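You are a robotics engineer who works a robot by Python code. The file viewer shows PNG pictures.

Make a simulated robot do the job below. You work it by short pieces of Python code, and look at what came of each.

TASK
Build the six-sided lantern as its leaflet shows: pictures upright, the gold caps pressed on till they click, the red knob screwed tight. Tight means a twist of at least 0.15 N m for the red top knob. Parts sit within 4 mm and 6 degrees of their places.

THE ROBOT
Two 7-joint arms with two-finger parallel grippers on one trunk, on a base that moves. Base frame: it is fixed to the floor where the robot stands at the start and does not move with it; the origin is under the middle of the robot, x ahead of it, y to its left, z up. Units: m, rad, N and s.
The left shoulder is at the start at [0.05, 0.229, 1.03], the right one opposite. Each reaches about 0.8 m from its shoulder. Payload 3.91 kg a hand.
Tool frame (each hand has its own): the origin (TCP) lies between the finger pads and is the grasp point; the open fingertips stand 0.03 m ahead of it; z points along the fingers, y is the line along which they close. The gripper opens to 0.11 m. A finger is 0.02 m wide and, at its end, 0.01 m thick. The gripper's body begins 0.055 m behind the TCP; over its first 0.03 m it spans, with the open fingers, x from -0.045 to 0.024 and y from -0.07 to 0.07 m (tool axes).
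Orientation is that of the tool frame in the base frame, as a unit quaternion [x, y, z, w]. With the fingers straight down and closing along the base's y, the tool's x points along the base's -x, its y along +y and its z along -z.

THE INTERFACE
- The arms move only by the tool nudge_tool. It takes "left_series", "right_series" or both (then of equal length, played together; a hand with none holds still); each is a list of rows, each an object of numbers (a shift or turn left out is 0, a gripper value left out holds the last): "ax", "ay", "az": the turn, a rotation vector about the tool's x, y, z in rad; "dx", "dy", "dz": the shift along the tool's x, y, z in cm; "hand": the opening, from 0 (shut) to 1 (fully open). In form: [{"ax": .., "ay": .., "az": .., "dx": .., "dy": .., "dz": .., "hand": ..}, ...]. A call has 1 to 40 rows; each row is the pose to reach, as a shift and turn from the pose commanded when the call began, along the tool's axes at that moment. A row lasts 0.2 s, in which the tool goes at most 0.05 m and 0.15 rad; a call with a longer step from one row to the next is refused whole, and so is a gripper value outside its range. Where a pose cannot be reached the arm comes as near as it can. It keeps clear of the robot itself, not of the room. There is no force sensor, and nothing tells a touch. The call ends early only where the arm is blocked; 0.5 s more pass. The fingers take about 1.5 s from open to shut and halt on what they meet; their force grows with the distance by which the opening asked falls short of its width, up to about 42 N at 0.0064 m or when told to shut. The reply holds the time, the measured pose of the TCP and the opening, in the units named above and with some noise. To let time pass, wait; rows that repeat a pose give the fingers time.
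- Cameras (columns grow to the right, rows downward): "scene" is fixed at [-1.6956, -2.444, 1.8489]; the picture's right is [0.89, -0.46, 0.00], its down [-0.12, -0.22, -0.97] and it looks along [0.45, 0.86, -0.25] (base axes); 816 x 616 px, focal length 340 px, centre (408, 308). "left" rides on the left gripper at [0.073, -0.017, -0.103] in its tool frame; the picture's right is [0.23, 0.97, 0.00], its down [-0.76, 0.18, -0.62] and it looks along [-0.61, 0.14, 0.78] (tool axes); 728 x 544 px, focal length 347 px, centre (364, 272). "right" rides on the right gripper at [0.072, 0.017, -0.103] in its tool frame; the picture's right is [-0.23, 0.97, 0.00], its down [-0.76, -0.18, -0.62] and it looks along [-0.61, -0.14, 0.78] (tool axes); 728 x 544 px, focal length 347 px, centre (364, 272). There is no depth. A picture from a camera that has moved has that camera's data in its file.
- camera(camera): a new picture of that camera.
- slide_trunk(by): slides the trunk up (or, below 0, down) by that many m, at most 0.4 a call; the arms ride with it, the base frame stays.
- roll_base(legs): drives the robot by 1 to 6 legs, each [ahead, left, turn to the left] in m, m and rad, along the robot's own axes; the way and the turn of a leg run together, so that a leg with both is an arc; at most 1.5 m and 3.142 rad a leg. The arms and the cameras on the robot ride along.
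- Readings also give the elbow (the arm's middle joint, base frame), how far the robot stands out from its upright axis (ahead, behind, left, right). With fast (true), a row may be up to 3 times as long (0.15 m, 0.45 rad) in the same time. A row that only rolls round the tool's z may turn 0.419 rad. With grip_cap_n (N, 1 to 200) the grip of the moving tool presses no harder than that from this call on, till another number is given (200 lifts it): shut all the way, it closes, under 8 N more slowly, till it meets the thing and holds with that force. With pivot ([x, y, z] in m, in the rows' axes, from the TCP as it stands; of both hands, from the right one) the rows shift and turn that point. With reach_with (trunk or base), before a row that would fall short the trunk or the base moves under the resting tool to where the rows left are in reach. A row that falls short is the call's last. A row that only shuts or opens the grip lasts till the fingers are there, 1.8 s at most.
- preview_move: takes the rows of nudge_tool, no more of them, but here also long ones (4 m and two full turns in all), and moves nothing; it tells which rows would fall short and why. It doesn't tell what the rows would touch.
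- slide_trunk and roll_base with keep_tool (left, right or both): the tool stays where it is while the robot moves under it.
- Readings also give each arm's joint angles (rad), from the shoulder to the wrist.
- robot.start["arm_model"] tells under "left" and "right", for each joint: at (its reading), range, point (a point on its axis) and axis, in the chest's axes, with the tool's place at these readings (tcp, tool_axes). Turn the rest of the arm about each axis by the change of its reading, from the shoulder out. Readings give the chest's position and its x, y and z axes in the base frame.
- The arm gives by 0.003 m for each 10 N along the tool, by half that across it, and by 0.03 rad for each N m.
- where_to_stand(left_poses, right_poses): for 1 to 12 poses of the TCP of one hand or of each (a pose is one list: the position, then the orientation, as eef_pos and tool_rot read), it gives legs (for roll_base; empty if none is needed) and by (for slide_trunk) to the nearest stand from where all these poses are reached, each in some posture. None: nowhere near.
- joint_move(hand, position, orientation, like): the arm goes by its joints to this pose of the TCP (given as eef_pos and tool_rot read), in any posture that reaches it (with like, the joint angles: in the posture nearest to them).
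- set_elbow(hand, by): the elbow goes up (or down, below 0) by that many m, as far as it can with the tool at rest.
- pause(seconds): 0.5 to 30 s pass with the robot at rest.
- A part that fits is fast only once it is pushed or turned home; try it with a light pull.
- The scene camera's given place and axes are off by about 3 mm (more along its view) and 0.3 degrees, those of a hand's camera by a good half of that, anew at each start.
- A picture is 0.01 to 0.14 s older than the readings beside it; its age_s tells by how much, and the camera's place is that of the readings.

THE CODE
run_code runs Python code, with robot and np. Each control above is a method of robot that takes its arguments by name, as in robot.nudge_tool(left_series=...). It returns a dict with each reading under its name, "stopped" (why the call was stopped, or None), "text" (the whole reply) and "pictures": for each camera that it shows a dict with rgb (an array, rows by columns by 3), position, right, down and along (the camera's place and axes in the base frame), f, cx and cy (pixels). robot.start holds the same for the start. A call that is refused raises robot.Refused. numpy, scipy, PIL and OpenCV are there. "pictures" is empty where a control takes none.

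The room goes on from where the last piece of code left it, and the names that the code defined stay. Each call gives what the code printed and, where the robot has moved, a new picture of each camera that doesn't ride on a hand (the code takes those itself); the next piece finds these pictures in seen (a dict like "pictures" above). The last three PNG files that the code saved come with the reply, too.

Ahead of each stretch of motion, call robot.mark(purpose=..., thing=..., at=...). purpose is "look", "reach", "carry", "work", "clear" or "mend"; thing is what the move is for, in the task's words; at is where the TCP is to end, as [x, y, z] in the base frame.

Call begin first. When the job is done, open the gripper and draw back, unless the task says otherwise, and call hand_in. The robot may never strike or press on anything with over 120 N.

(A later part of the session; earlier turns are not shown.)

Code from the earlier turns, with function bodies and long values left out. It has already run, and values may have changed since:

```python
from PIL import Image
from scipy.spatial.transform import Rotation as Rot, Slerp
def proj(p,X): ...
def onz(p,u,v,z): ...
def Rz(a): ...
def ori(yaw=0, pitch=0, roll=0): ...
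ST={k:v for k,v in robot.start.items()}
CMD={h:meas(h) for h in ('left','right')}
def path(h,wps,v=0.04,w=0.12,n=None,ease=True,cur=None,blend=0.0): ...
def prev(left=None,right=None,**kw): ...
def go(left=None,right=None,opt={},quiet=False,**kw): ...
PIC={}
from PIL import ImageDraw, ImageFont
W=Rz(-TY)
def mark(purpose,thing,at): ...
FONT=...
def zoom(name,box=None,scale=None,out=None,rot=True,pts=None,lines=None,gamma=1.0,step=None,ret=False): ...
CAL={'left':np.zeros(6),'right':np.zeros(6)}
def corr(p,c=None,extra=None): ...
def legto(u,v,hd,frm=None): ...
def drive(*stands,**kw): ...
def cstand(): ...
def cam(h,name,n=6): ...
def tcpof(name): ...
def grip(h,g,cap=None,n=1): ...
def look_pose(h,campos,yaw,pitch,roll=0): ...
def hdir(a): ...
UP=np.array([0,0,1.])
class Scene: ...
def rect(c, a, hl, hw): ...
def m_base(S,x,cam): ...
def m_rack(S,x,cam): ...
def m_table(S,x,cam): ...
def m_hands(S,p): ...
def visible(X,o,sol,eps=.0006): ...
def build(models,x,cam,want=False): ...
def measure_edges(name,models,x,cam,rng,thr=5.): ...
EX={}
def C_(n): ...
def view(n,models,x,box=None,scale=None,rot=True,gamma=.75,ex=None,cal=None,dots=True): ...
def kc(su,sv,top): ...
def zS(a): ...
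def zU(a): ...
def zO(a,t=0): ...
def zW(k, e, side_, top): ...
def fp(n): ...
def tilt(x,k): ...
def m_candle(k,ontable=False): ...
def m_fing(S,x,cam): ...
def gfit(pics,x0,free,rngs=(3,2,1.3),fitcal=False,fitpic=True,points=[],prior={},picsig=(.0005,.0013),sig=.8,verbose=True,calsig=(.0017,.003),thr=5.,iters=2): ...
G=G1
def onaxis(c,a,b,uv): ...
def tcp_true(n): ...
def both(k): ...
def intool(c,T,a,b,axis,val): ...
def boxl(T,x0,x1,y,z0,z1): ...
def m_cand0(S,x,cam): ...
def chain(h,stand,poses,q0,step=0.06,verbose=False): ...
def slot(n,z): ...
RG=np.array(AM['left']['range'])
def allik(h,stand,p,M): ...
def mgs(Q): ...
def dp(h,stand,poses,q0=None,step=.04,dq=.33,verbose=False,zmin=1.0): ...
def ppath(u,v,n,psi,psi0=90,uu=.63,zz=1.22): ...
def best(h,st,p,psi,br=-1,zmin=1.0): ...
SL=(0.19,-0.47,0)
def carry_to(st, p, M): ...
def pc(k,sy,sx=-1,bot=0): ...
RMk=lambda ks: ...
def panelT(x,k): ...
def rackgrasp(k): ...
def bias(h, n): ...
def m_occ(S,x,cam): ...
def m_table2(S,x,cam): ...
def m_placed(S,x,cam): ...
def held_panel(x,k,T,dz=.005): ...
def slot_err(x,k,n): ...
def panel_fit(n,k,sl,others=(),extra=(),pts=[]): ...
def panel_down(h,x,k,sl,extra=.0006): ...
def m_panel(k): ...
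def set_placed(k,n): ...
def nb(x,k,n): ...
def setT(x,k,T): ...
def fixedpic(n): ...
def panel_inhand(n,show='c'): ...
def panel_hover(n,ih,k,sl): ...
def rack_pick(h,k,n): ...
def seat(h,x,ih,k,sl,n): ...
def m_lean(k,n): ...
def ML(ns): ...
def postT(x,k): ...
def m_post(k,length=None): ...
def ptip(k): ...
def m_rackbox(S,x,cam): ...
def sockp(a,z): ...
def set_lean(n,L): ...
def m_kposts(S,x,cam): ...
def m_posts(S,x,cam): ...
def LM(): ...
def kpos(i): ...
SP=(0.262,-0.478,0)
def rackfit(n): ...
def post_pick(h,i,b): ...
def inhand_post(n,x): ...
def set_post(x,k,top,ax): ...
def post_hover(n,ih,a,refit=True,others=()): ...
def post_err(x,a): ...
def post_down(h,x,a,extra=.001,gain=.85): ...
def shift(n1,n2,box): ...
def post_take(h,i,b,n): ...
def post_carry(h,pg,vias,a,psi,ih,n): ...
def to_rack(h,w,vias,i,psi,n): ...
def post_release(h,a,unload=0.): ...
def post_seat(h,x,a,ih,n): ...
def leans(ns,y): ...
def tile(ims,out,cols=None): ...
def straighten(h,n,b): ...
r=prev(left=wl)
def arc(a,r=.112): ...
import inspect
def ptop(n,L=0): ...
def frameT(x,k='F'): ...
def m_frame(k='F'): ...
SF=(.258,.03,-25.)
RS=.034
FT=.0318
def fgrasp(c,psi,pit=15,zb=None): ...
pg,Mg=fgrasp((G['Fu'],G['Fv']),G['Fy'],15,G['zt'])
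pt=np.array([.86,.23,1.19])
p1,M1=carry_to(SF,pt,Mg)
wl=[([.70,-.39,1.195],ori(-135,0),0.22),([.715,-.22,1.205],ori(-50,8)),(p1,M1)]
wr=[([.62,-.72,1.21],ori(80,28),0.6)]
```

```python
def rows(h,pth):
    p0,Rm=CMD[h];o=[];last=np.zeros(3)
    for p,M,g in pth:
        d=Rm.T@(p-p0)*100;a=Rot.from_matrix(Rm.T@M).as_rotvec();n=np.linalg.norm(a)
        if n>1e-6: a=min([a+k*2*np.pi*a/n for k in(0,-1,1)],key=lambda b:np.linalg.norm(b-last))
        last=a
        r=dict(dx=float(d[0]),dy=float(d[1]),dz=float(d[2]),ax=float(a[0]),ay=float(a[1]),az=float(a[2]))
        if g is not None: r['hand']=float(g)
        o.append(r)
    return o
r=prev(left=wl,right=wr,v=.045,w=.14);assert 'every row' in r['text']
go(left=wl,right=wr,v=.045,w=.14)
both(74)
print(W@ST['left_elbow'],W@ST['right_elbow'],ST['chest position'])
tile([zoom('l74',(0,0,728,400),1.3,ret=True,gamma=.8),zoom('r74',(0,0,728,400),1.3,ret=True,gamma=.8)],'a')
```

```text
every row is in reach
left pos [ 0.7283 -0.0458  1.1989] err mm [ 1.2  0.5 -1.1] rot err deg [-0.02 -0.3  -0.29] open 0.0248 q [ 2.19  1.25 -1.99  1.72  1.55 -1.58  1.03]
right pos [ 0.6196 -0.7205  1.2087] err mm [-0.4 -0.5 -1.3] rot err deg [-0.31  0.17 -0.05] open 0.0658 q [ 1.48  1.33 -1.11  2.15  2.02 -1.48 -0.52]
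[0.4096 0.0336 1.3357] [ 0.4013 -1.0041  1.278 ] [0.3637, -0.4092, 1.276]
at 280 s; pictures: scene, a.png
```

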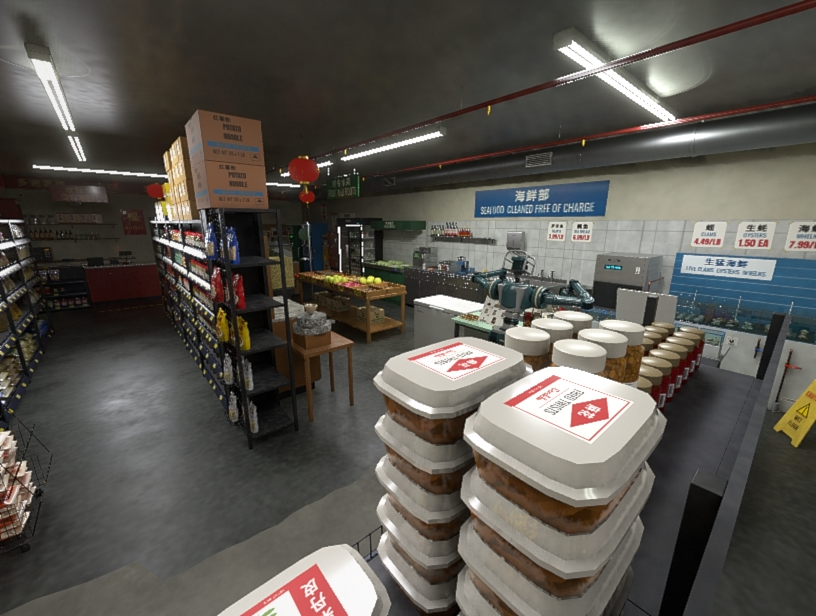

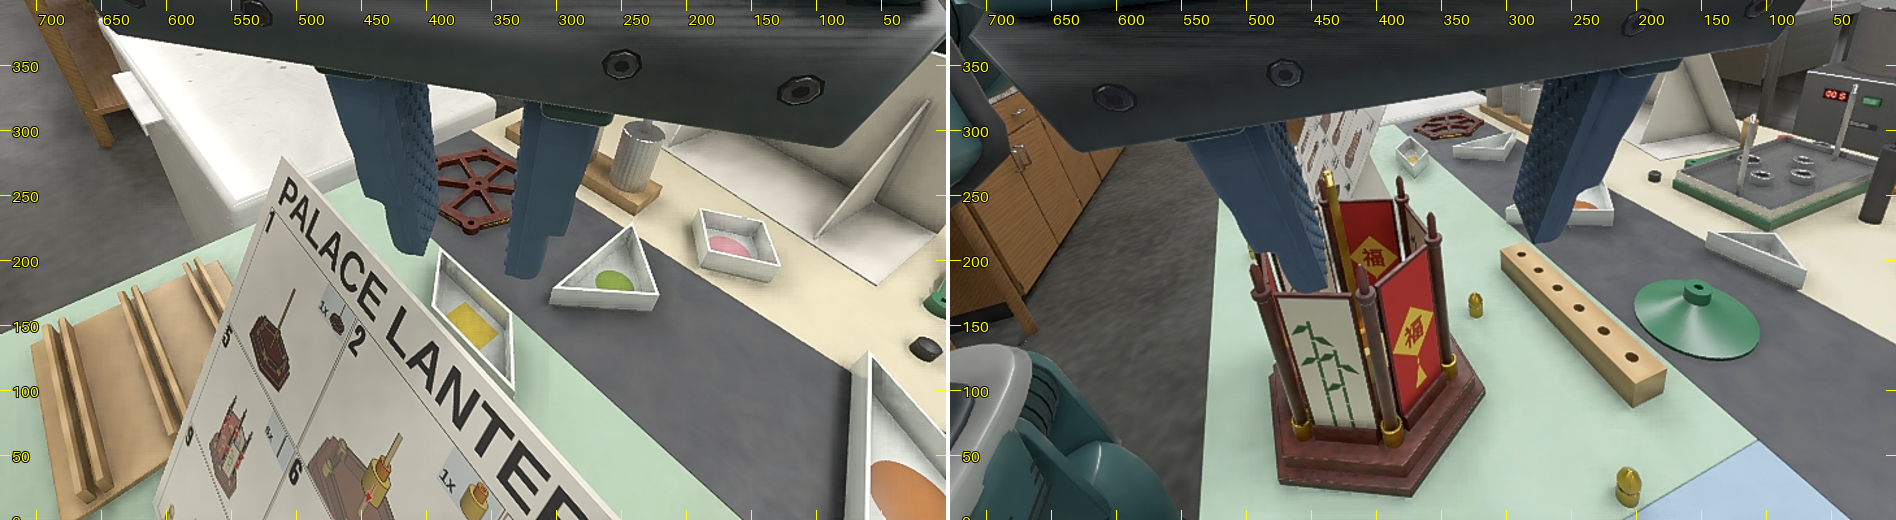

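```python
print(onz(C_('l74'),389,205,.875),onz(C_('l74'),333,95,.875))
drive(SF);both(75)
y,_,ex=gfit({'l75':[m_frame(),m_table2]},G,['Fu','Fv','Fy'],rngs=(5,3,2,1.3),verbose=2,prior=dict(Fu=(G['Fu'],.001),Fv=(G['Fv'],.001)),picsig=(.001,.002))
print(CMD['left'],cstand())
tile([zoom('l75',(0,0,728,400),1.3,ret=True,gamma=.8),zoom('r75',(0,0,728,400),1.3,ret=True,gamma=.8)],'a')
```

```text
[0.8981 0.1635 0.875 ] [ 0.8406 -0.0088  0.875 ]
base None [  0.2525   0.0298 -25.1467] stands out [0.505, 0.295, 0.581, 0.592]
Fu=1.0362(0.2) Fv=0.2445(0.3) Fy=10.1493(118.2)
l75(521, 0.16)[0.2, 0.1, -0.1, -0.1, 0.3, 0.6]
(array([0.8612, 0.2256, 1.2004]), array([[-0.9502, -0.1761,  0.2569],
       [-0.1707,  0.9844,  0.0432],
       [-0.2605, -0.0028, -0.9655]])) (np.float64(0.2556905601155541), np.float64(0.029949749043927006), np.float64(-25.069546439443933), np.float64(1.2768))
at 285 s; pictures: scene, a.png
```

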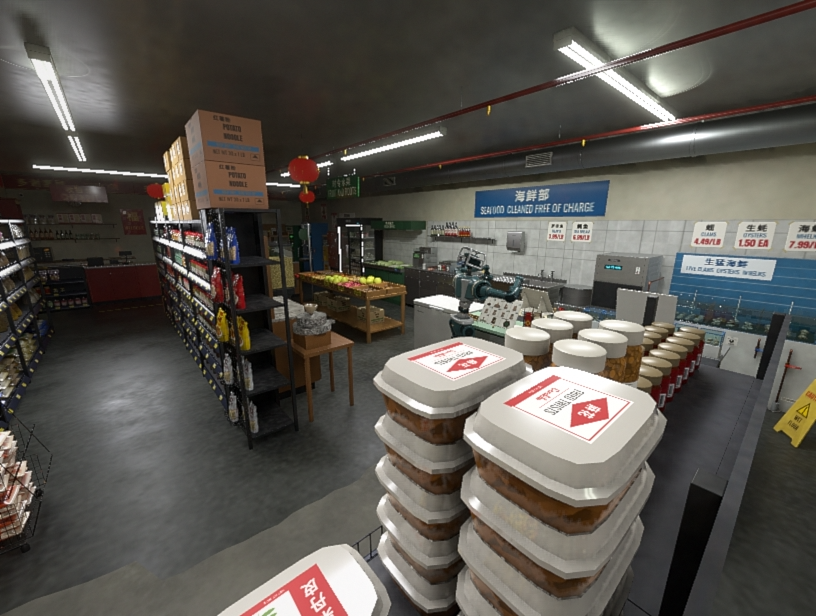

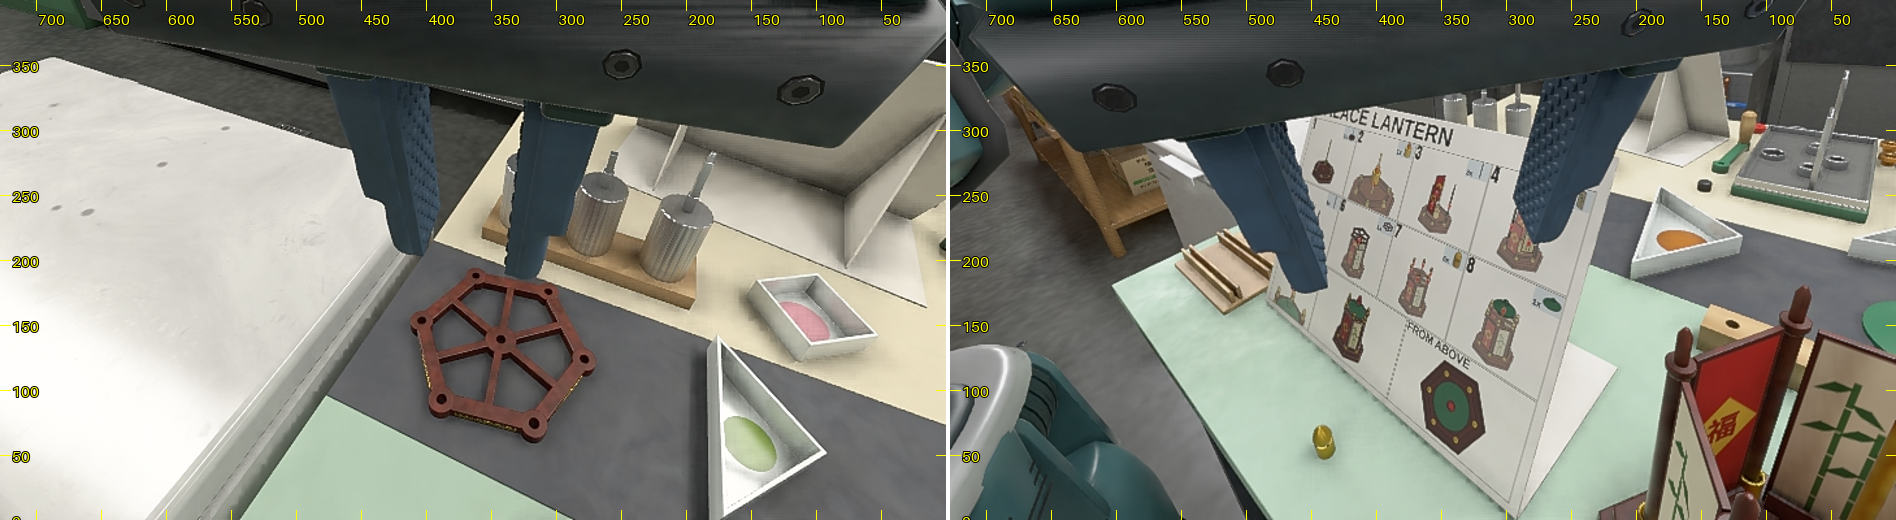

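```python
FT=.030
def fgrasp(c,psi,pit=15,zb=None):
    M=ori(psi,pit);tip=np.array([c[0],c[1],zb+.0042])-hdir(psi)*RS
    return tip-M[:,2]*FT,M
pg,Mg=fgrasp((G['Fu'],G['Fv']),G['Fy'],15,G['zt'])
wl=[(pg+[-.025,0,.11],Mg,0.22),(pg+[0,0,.024],Mg,0.22,.025)]
r=prev(left=wl+[(pg,None)]);assert 'every row' in r['text']
go(left=wl);cam('left','l76');print(W@ST['left_elbow'],ST['chest position'])
y,_,ex=gfit({'l76':[m_frame()]},G,['Fu','Fv','Fy'],rngs=(6,4,2,1.3),verbose=2,prior=dict(Fu=(G['Fu'],.0001),Fv=(G['Fv'],.0001),Fy=(G['Fy'],.1)),picsig=(.001,.002));EX.update(ex)
b=bias('left','l76');print('bias',b*1e3);t,M=tcp_true('l76');print(np.degrees(Rot.from_matrix(M@Mg.T).as_rotvec()))
tile([view('l76',[m_frame()],y,(100,0,640,340),2.5)],'a')
```

```text
every row is in reach
left pos [0.9951 0.2368 0.9065] err mm [-0.2  0.2 -1.5] rot err deg [-0.14 -0.13  0.  ] open 0.0248 q [ 1.38  0.79 -2.    0.78  1.72 -0.87  0.65]
[0.691  0.3089 1.2254] [0.2423, 0.0871, 1.2765]
Fu=1.0364(0.1) Fv=0.2440(0.1) Fy=10.1622(77.5)
l76(249, 0.25)[-0.2, 0.8, -0.5, -0.6, -0.3, 0.7]
bias [ 0.513  -0.2041  0.1375]
[-0.0869 -0.1289 -0.0607]
at 287 s; pictures: scene, a.png
```

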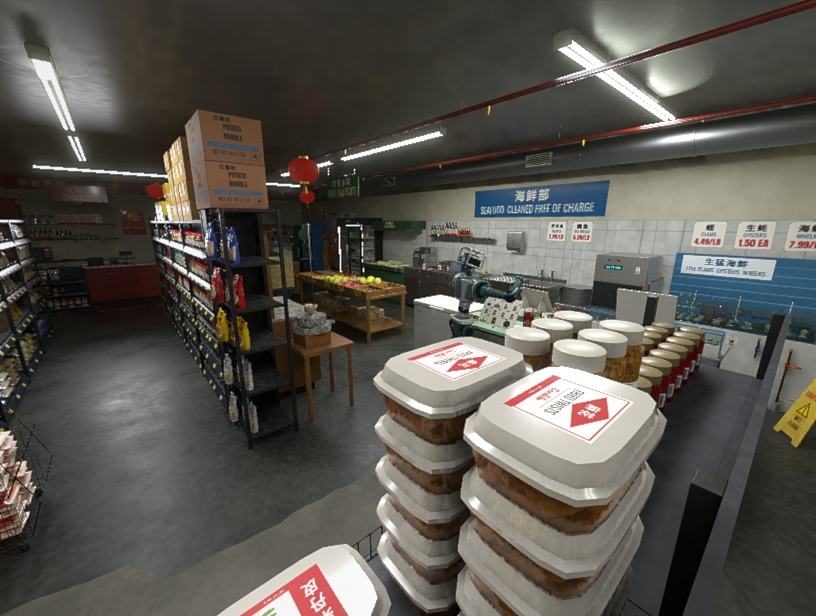

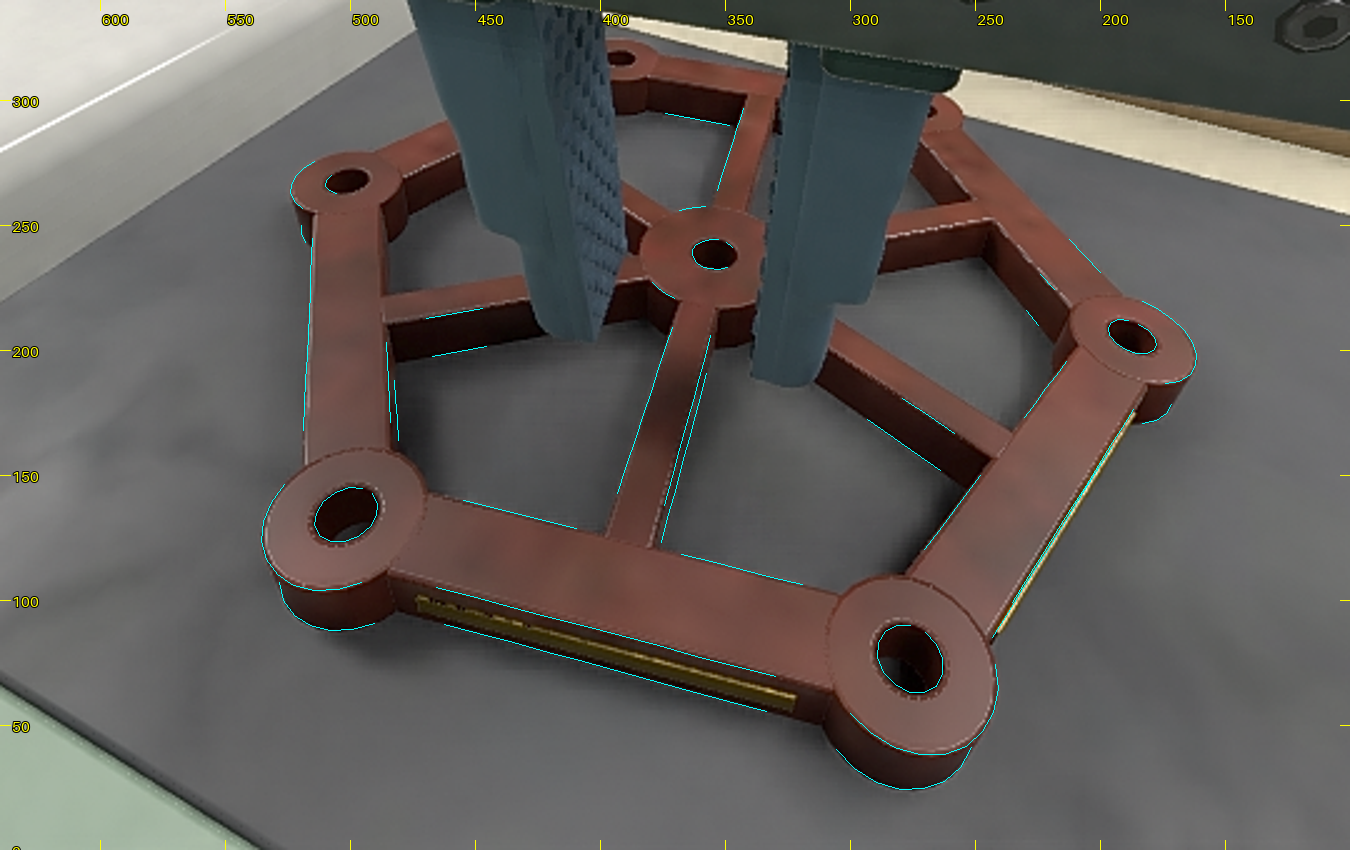

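```python
pg2=pg-b*[1,1,.7]
go(left=[(pg2,None,None,.01)]);grip('left',0,cap=200);cam('left','l77')
def inhand(n,k='F',x0=None,ih=None,free6=True,rngs=(5,3,2,1.3),models=None,verbose=1):
    """pose of the thing k in the tool frame, camera held at its calibrated mount"""
    c=corr(PIC[n],CAL[PIC[n]['hand']]);x=dict(x0 or G);t,M=PIC[n]['tcp']
    if ih is not None: set_frame(x,t+M@ih[0],M@ih[1],k)
    old=EX.pop(n,None)
    x,_,_=gfit({n:models or [m_frame(k)]},x,[k+s for s in 'uvzyab'],rngs=rngs,fitpic=False,verbose=verbose)
    if old is not None: EX[n]=old
    T=frameT(x,k);return (M.T@(T[0]-t),M.T@T[1]),x
def set_frame(x,p,M,k='F'):
    z=M[:,2];ax=np.cross(UP,z);rv=ax/max(np.linalg.norm(ax),1e-12)*np.arccos(np.clip(z[2],-1,1));Y=Rot.from_rotvec(rv).as_matrix().T@M
    x.update({k+'u':p[0],k+'v':p[1],k+'z':p[2],k+'a':rv[0],k+'b':rv[1],k+'y':np.degrees(np.arctan2(Y[1,0],Y[0,0]))})
ihF,y=inhand('l77');print(ihF[0]*1e3)
mark('carry','top frame',[G['cu']-.04,G['cv'],1.08])
go(left=[(pg2+[0,0,.04],None,None,.015)]);cam('left','l78')
ihF2,y=inhand('l78',ih=ihF);print(ihF2[0]*1e3,np.degrees(Rot.from_matrix(ihF[1].T@ihF2[1]).as_rotvec()))
tile([view('l78',[m_frame()],y,(100,0,640,340),2.5,ex={})],'a')
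```

```text
left pos [0.9951 0.2358 0.8821] err mm [ 0.3 -1.1 -1.8] rot err deg [-0.14 -0.13  0.  ] open 0.0248 q [ 1.31  0.75 -1.97  0.7   1.74 -0.84  0.61]
left opening 0.0071 t 289.1
Fu=1.0357(0.1) Fv=0.2435(0.0) Fz=0.8493(0.1) Fy=9.9703(52.9) Fa=-0.0009(1.3) Fb=-0.0000(1.6)
l77(211, 0.24)
[-31.5856   0.0389  43.4806]
left pos [0.9946 0.237  0.9226] err mm [-0.2  0.2 -1.3] rot err deg [-0.14 -0.02  0.01] open 0.0071 q [ 1.43  0.82 -2.03  0.83  1.71 -0.88  0.67]
Fu=1.0357(0.1) Fv=0.2442(0.0) Fz=0.8891(0.1) Fy=10.0650(50.7) Fa=-0.0019(1.2) Fb=0.0068(1.6)
l78(213, 0.24)
[-31.6349  -0.0242  43.4727] [0.022  0.1514 0.0373]
at 290 s; pictures: scene, a.png
```

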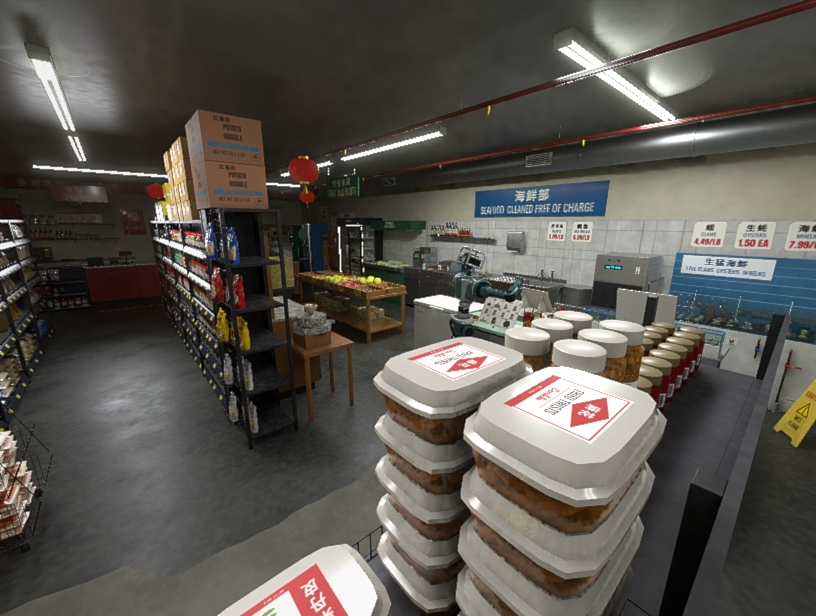

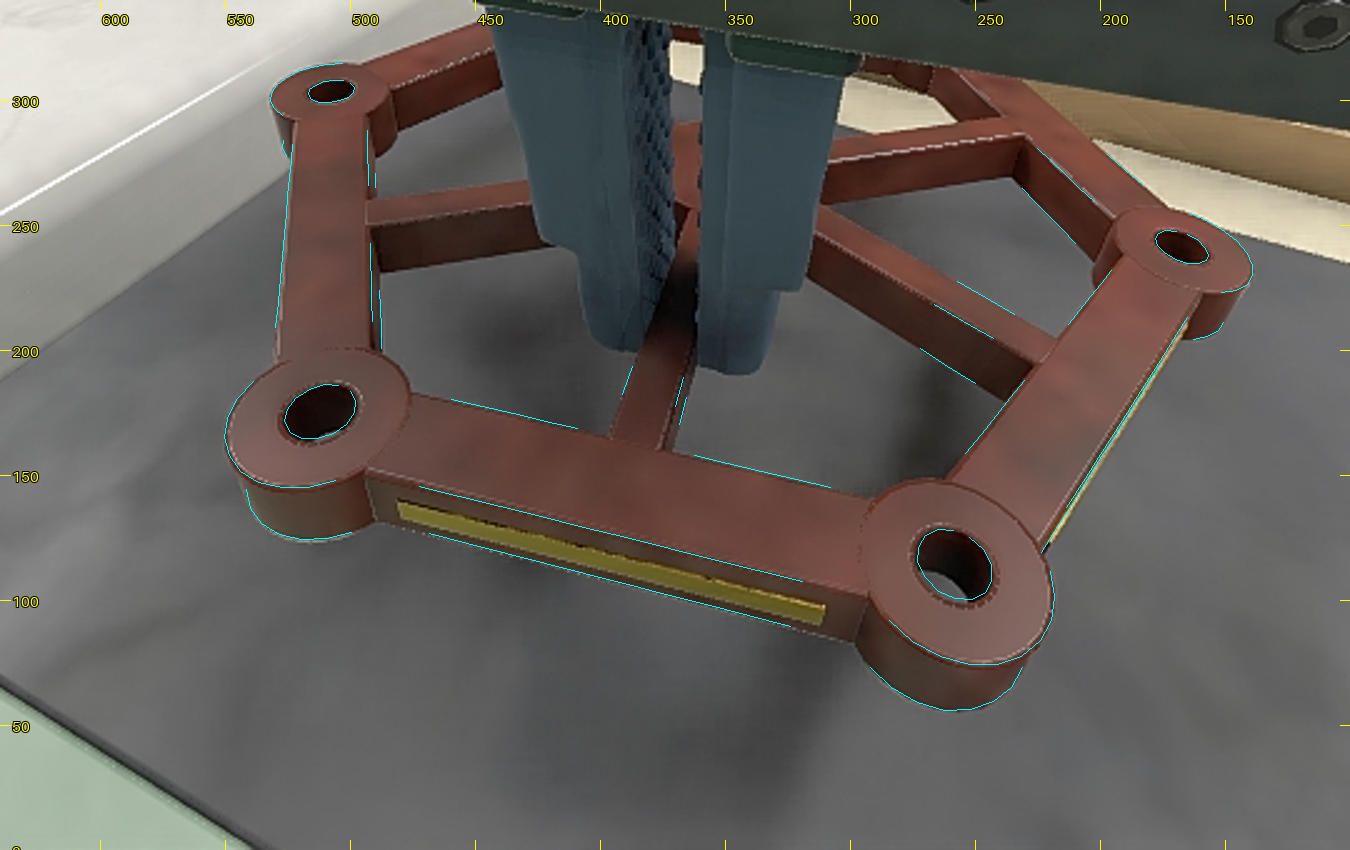

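```python
S2=(.23,-.55,0.)
def fpose(c,z,yaw,ih):
    M=Rz(yaw)@ih[1].T;return np.array([c[0],c[1],z])-M@ih[0],M
ph,Mh=fpose((G['cu'],G['cv']),1.165,0,ihF2)
for z in(1.165,1.048): print(best('left',S2+(1.275,),*fpose((G['cu'],G['cv']),z,0,ihF2)))
p1,M1=carry_to(S2,ph,Mh);print(p1)
wl=[([.965,.24,1.05],None),([.90,.235,1.17],None),([.80,.17,1.205],Rz(-10)@CMD['left'][1]),(p1,M1)]
r=prev(left=wl);assert 'every row' in r['text']
go(left=wl);cam('left','l79')
ihF3,y=inhand('l79',ih=ihF2);print(ihF3[0]*1e3,np.degrees(Rot.from_matrix(ihF2[1].T@ihF3[1]).as_rotvec()),W@ST['left_elbow'],ST['chest position'],W@ST['right_eef_pos'])
assert y['Fz']>1.155 and np.hypot(y['Fa'],y['Fb'])<.04
drive(S2);both(80)
tile([zoom('l80',(0,0,728,400),1.3,ret=True,gamma=.8),zoom('r80',(0,0,728,400),1.3,ret=True,gamma=.8)],'a')
```

```text
(0.29, array([ 1.83,  0.58, -1.43,  2.22,  1.65, -1.68,  1.65]), array([ 0.54, -0.17,  1.35]))
(0.22, array([ 1.37,  0.57, -1.42,  2.29,  1.2 , -1.74,  1.66]), array([ 0.55, -0.17,  1.22]))
[ 0.6027 -0.0431  1.1985]
every row is in reach
left pos [ 0.6021 -0.0433  1.1964] err mm [-0.6 -0.1 -2.1] rot err deg [-0.02  0.34  0.04] open 0.0071 q [ 2.18  0.56 -1.77  2.23  1.79 -1.39  1.62]
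Fu=0.6399(0.1) Fv=-0.0615(0.0) Fz=1.1630(0.1) Fy=-25.0624(52.7) Fa=-0.0015(1.1) Fb=0.0048(1.8)
l79(207, 0.23)
[-31.5635  -0.0398  43.4205] [-0.0385 -0.0965  0.0341] [0.6653 0.2555 1.4272] [0.2424, 0.0861, 1.2758] [ 0.4793 -0.3395  1.2087]
base None [ 0.2337 -0.56    0.0634] stands out [0.413, 0.295, 0.44, 0.592]
at 300 s; pictures: scene, a.png
```

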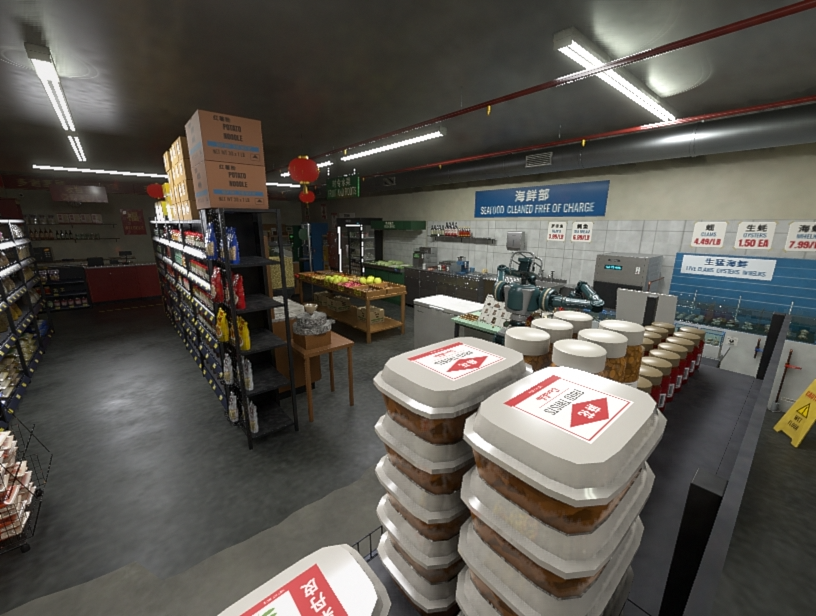

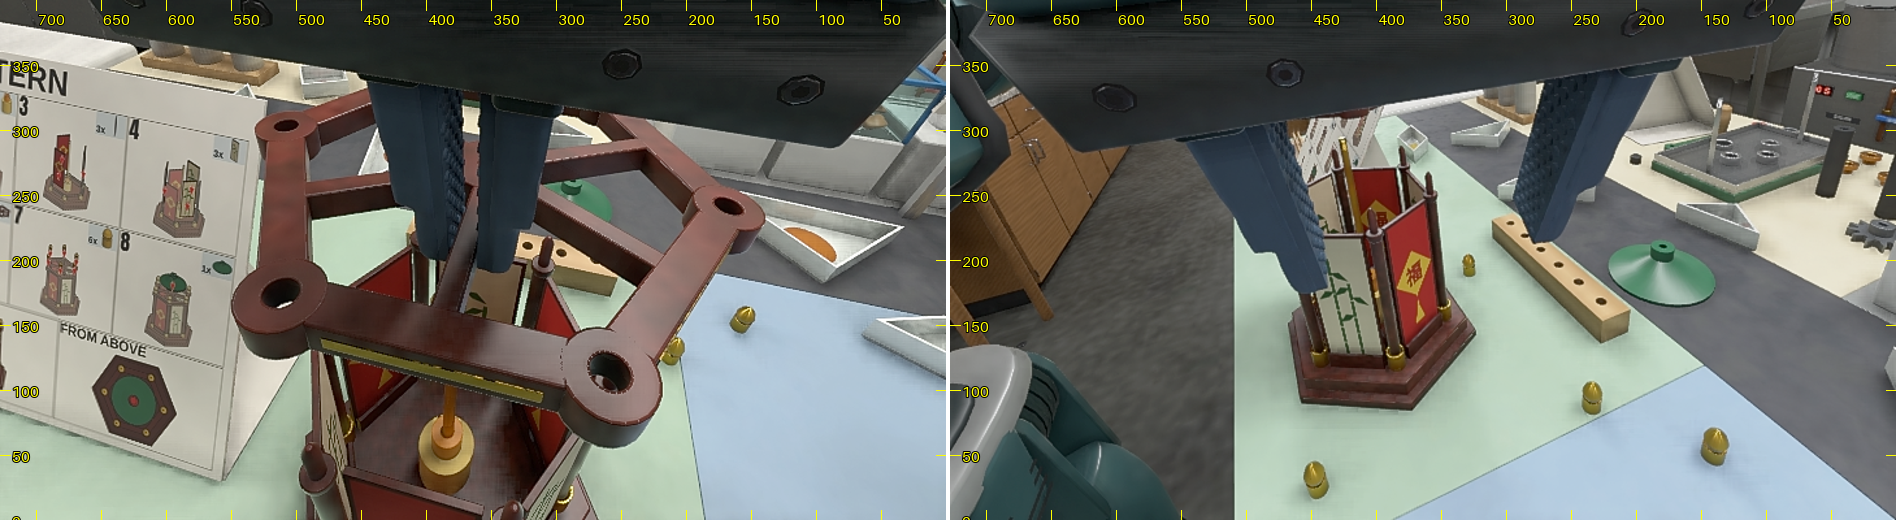

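```python
def frame_hover(n,ih,others=(),a0=True):
    ih,y=inhand(n,ih=ih,verbose=0)
    # occluders: the frame as seen
    x=dict(y);md=LM()+[lambda S,x_,c:S.sol.extend(build([m_frame()],y,c,True).sol) if S.want else None]
    x,_,ex=gfit({m:md for m in(n,)+tuple(others)},x,['cu','cv','a0'],prior=dict(cu=(G['cu'],.0004),cv=(G['cv'],.0004),a0=(G['a0'],.1)),rngs=(4,2.5,1.5,1.2),verbose=2);EX.update(ex)
    t,M=tcp_true(n);set_frame(x,t+M@ih[0],M@ih[1])
    print('frame - lantern mm',np.round(np.array([x['Fu']-x['cu'],x['Fv']-x['cv'],x['Fz']-1.048])*1e3,2),'yaw',round(x['Fy']-x['a0'],2),'tilt',np.round(np.degrees([x['Fa'],x['Fb']]),2))
    return x,ih
def frame_to(x,z,gain=.85):
    p0,M0=CMD['left'];T=frameT(x);D=Rot.from_rotvec(Rot.from_matrix(Rz(x['a0'])@T[1].T).as_rotvec()*.8).as_matrix()
    d=np.array([x['cu'],x['cv'],z])-T[0];big=np.linalg.norm(d[:2])>.004
    return T[0]+D@(p0-T[0])+d*([1,1,1] if big else [gain,gain,1]),D@M0
x,ihF=frame_hover('l80',ihF3,('r80',))
p,M=frame_to(x,1.121)
go(left=[(p+[0,0,.02],M,None,.02),(p,M,None,.01)]);both(81)
x,ihF=frame_hover('l81',ihF,('r81',))
tile([view('l81',LM()+[m_frame()],x,(150,0,600,320),2.6),zoom(C_('r81'),(360,200,500,330),6,ret=True,lines=build([m_frame()],x,C_('r81')).c)],'a')
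```

```text
cu=0.6204(0.1) cv=-0.4667(0.1) a0=-0.0122(78.8)
l80(572, 0.36)[0.1, 0.3, -0.2, -0.1, -0.1, 0.0]  r80(1100, 0.31)[-0.9, 0.5, 0.7, -1.2, 0.3, -0.0]
frame - lantern mm [ -1.51 -10.89 115.8 ] yaw 0.12 tilt [0.01 0.29]
left pos [ 0.5771 -0.4675  1.1535] err mm [-1.3 -1.  -0.4] rot err deg [0.02 0.35 0.1 ] open 0.0071 q [ 2.09  0.59 -1.85  2.29  1.65 -1.33  1.66]
cu=0.6203(0.1) cv=-0.4667(0.1) a0=0.0148(78.9)
l81(530, 0.36)[0.8, 0.7, 0.1, -1.3, 0.4, 0.1]  r81(1093, 0.3)[-0.9, 0.5, 0.8, -1.1, 0.0, 0.0]
frame - lantern mm [-0.77  0.05 72.05] yaw 0.22 tilt [0.03 0.51]
at 301 s; pictures: scene, a.png
```

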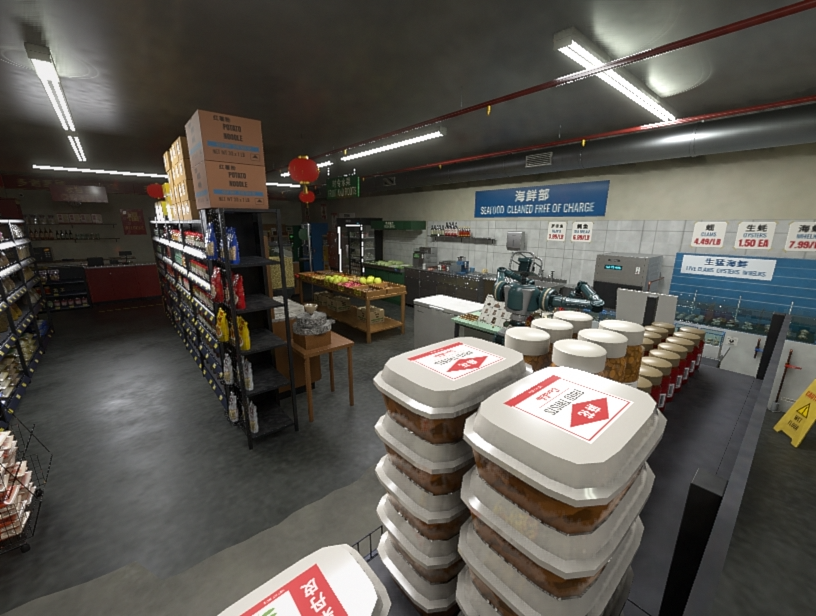

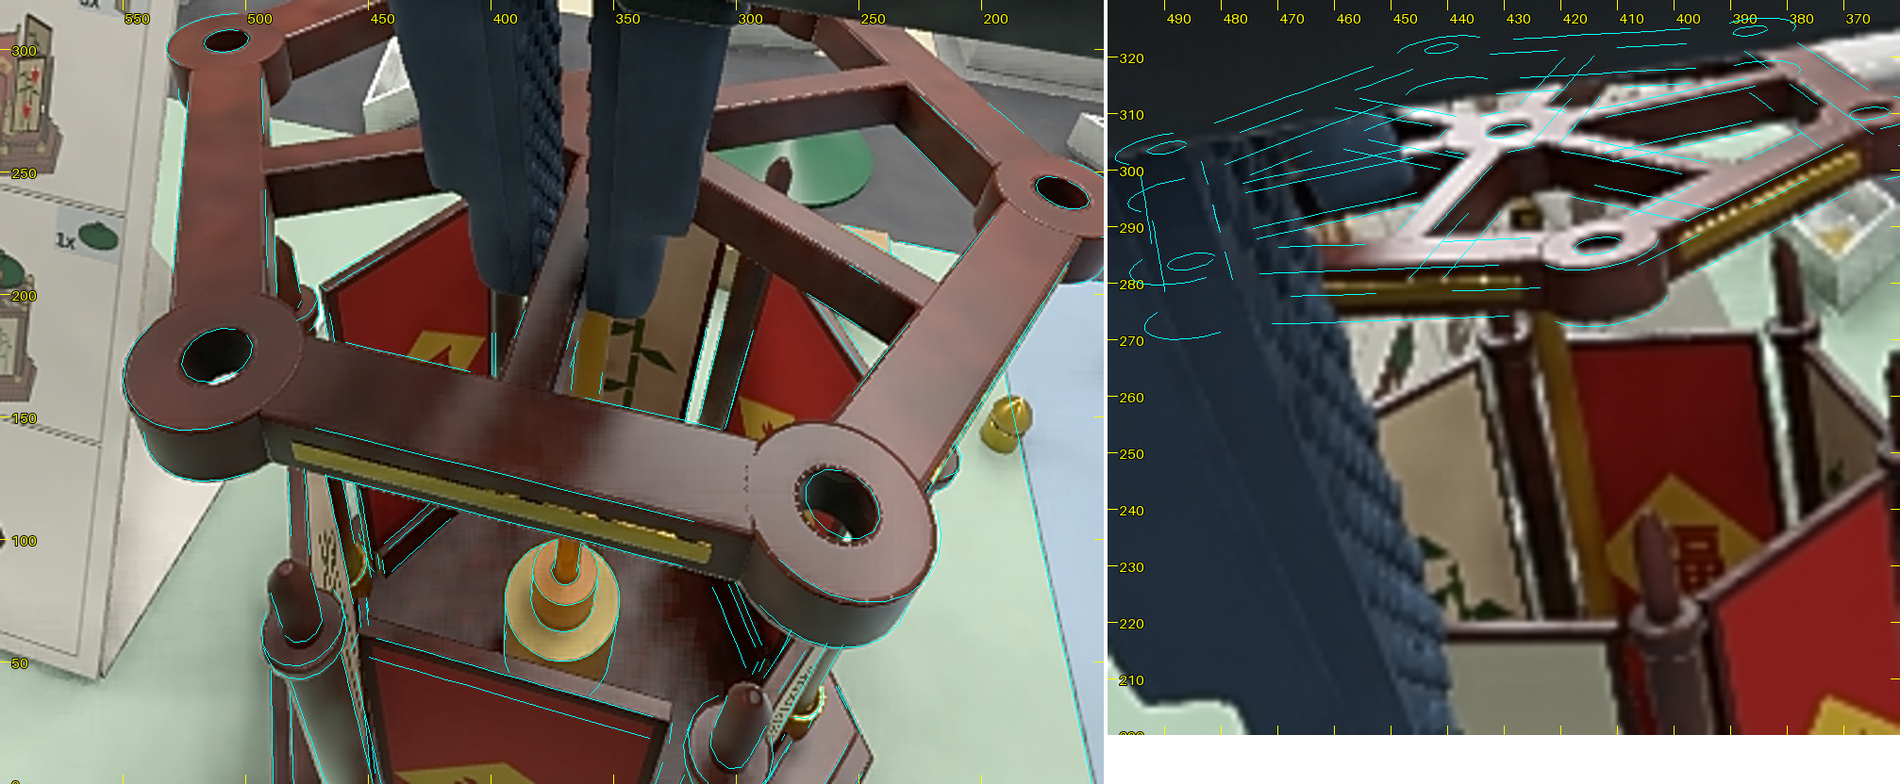

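```python
G.update(cu=.6202,cv=-.4670)
p,M=frame_to(x,1.079)
go(left=[(p+[0,0,.039],M,None,.003),(p+[0,0,.028],M,None,.004),(p,M,None,.01)],ease=False);both(82)
x,ihF4=frame_hover('l82',ihF,('r82',));print((ihF4[0]-ihF[0])*1e3,np.degrees(Rot.from_matrix(ihF[1].T@ihF4[1]).as_rotvec()))
tile([view('l82',LM()+[m_frame()],x,(150,0,600,320),2.6),zoom(C_('r82'),(360,200,500,330),6,ret=True)],'a')
```

```text
left pos [ 0.5797 -0.4662  1.1117] err mm [ 0.8  0.2 -0.9] rot err deg [-0.02  0.06  0.17] open 0.0071 q [ 2.02  0.56 -1.93  2.32  1.5  -1.27  1.74]
cu=0.6202(0.1) cv=-0.4668(0.1) a0=-0.0276(79.2)
l82(417, 0.61)[0.1, 0.3, -1.3, 1.0, 0.4, -0.1]  r82(944, 0.31)[-0.8, 0.4, 0.8, -0.9, -0.1, -0.1]
frame - lantern mm [ 0.52  0.13 31.28] yaw 0.01 tilt [-0.14 -0.14]
[-0.0798  0.0968  0.0881] [-0.0663 -0.1037 -0.0402]
at 303 s; pictures: scene, a.png
```

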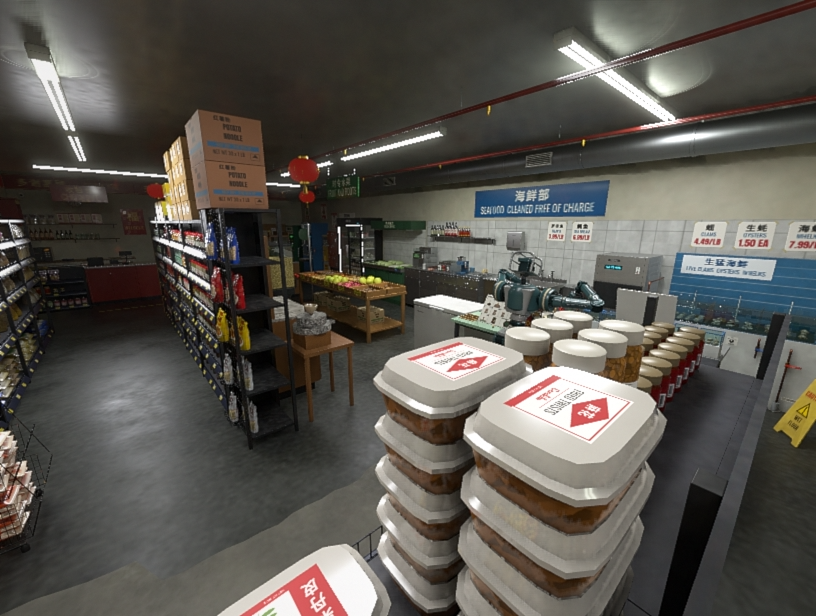

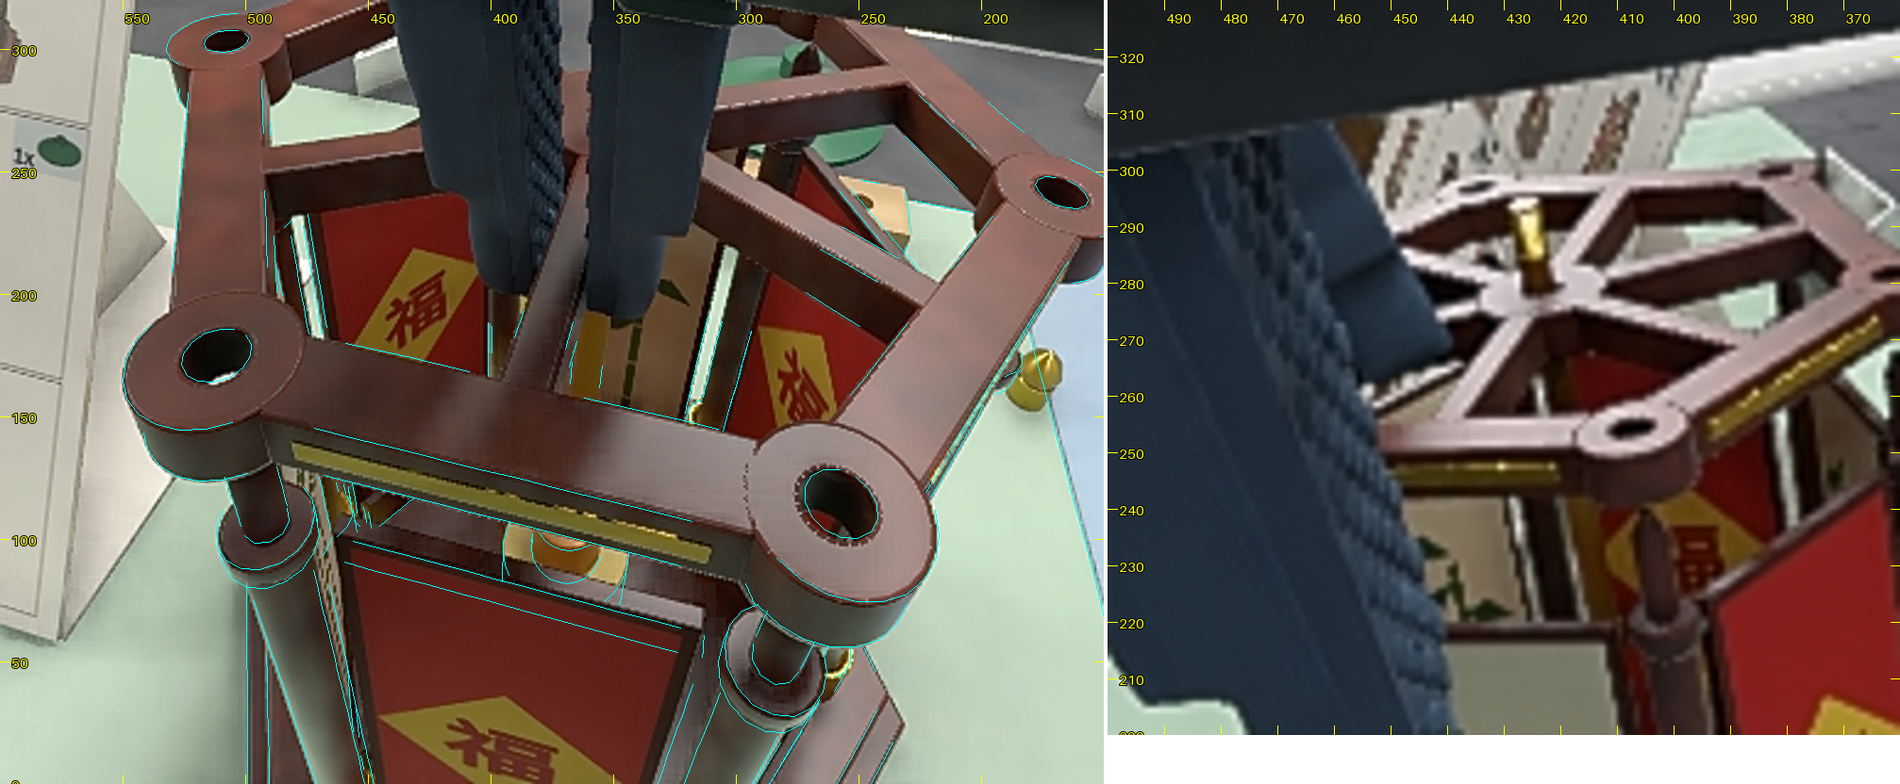

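```python
ihF=ihF4
p,M=frame_to(x,1.0478)
go(left=[(p+[0,0,.027],M,None,.003),(p+[0,0,.015],M,None,.004),(p,M,None,.005)],ease=False);both(83)
x,ihF4=frame_hover('l83',ihF,('r83',));print((ihF4[0]-ihF[0])*1e3,np.degrees(Rot.from_matrix(ihF[1].T@ihF4[1]).as_rotvec()))
tile([zoom('l83',(150,0,600,320),2.4,ret=True,gamma=.75),zoom(C_('r83'),(340,190,480,320),6,ret=True)],'a')
```

```text
left pos [ 0.5779 -0.4665  1.0825] err mm [-0.6  0.1  1.3] rot err deg [-0.23 -0.04  0.05] open 0.0071 q [ 1.95  0.54 -1.98  2.32  1.39 -1.24  1.78]
cu=0.6200(0.1) cv=-0.4672(0.1) a0=-0.0361(78.7)
l83(301, 0.49)[0.0, -0.4, 0.6, -0.2, 1.7, -0.6]  r83(854, 0.33)[-0.8, 0.3, 0.7, -0.9, -0.0, -0.7]
frame - lantern mm [0.49 0.5  0.51] yaw -0.05 tilt [-0.17 -0.46]
[-0.0369  0.0714  0.0273] [ 0.0137 -0.2897 -0.0992]
at 305 s; pictures: scene, a.png
```

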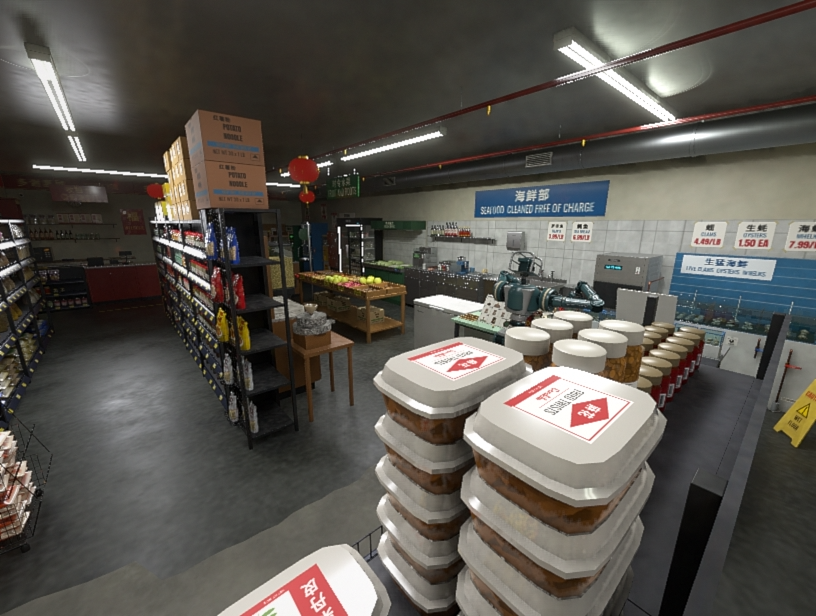

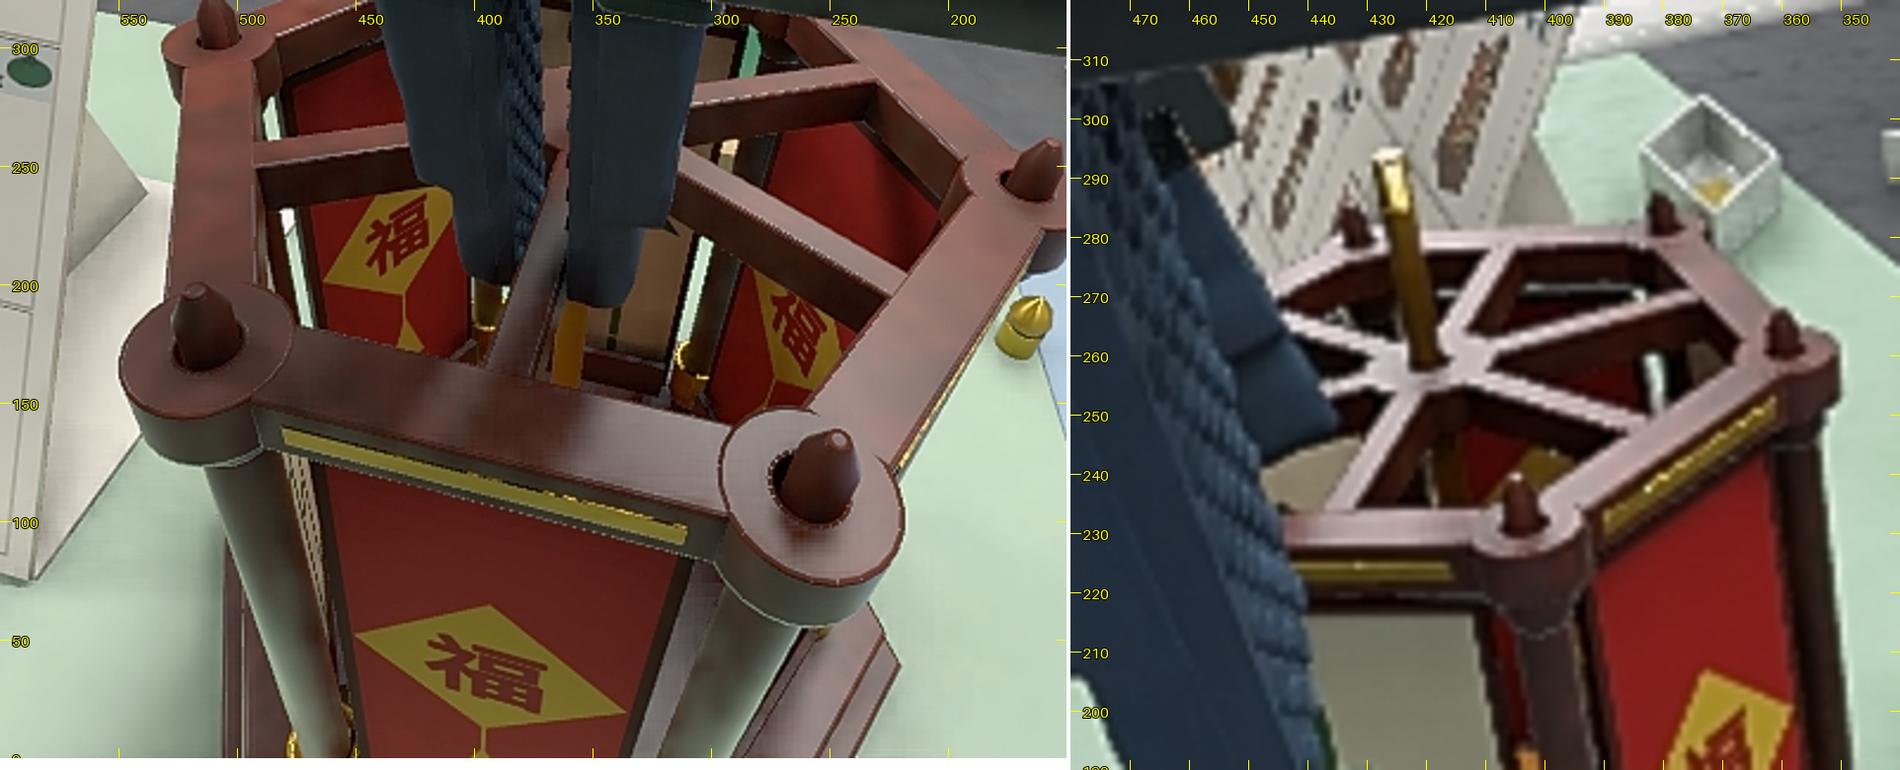

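```python
CAP0=dict(A=(.775,-.42),B=(.785,-.67),C=(.845,-.75),D=(.52,-.63),E=(.505,-1.03),F=(.512,-.127))
CV={}
for k,q in CAP0.items():
    o=[]
    for n in PIC:
        if n[0]=='f' or n not in EX: continue
        c=C_(n);X=np.array([*q,.866]);d=X-c['position']
        if d@c['along']<.05: continue
        uv=proj(c,X)
        if 10<uv[0]<718 and 10<uv[1]<300:
            S=build([],G,c,True)
            if visible(X[None],c['position'],S.sol)[0]: o.append((round(np.linalg.norm(d),2),n,np.round(uv).tolist(),round(np.degrees(np.arcsin(-d[2]/np.linalg.norm(d))))))
    o.sort();CV[k]=o;print(k,[(a[1],float(a[0]),a[3]) for a in o[:14]])
def capzoom(n,q,sc=7,z=.866,hw=.03,**kw):
    c=C_(n);X=np.array([q[0],q[1],z]);uv=proj(c,X);r=hw*347/((X-c['position'])@c['along'])
    im=zoom(c,(uv[0]-r,uv[1]-r,uv[0]+r,uv[1]+r),150/r,ret=True,step=10,**kw);ImageDraw.Draw(im).text((5,280),n,fill=(255,255,255),font=FONT,stroke_width=1,stroke_fill=0);return im
def grid(ims,out,nc=6):
    w=max(i.width for i in ims)+4;h=max(i.height for i in ims)+4;nr=-(-len(ims)//nc);I=Image.new('RGB',(w*min(nc,len(ims)),h*nr),'white')
    for j,i in enumerate(ims): I.paste(i,(w*(j%nc),h*(j//nc)))
    I.save(out+'.png')
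grid([capzoom(a[1],CAP0[k]) for k in 'ABC' for a in CV[k][:6]],'a');grid([capzoom(a[1],CAP0[k]) for k in 'DEF' for a in CV[k][:6]],'b')
```

```text
A [('r11', 0.26, 41), ('l70', 0.3, 71), ('l66', 0.31, 68), ('l72', 0.32, 80), ('l69', 0.33, 73), ('r30', 0.33, 62), ('r56', 0.33, 61), ('l65', 0.34, 70), ('l71', 0.35, 81), ('r10', 0.35, 56), ('r29', 0.35, 64), ('r48', 0.35, 65), ('r49', 0.35, 65), ('r50', 0.35, 65)]
B [('r44', 0.34, 70), ('r20', 0.37, 51), ('r46', 0.37, 76), ('r32', 0.38, 52), ('r19', 0.39, 54), ('r31', 0.4, 55), ('r60', 0.4, 54), ('l72', 0.43, 47), ('l71', 0.45, 49), ('r61', 0.45, 55), ('r73', 0.45, 55), ('l83', 0.46, 40), ('r58', 0.47, 43), ('l82', 0.48, 42)]
C [('r20', 0.44, 41), ('r32', 0.44, 42), ('r19', 0.46, 44), ('r31', 0.46, 45), ('r60', 0.46, 45), ('r61', 0.46, 53), ('r73', 0.46, 53), ('l72', 0.5, 39), ('l71', 0.52, 41), ('r80', 0.52, 51), ('r81', 0.52, 51), ('r82', 0.52, 51), ('r83', 0.52, 51), ('l83', 0.54, 33)]
D [('r40', 0.31, 66), ('r39', 0.34, 68), ('r58', 0.34, 71), ('r57', 0.36, 72), ('r59', 0.36, 65), ('l64', 0.39, 54), ('r48', 0.39, 53), ('r49', 0.39, 53), ('r50', 0.4, 53), ('l21', 0.41, 51), ('l63', 0.41, 56), ('r47', 0.42, 55), ('r33', 0.43, 76), ('r18', 0.47, 76)]
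E [('r1', 0.83, 35)]
F [('l0', 0.41, 73), ('r11', 0.45, 22), ('r10', 0.51, 35), ('r9', 0.57, 43), ('r8', 0.59, 45), ('r7', 0.63, 42)]
at 305 s; pictures: a.png, b.png
```

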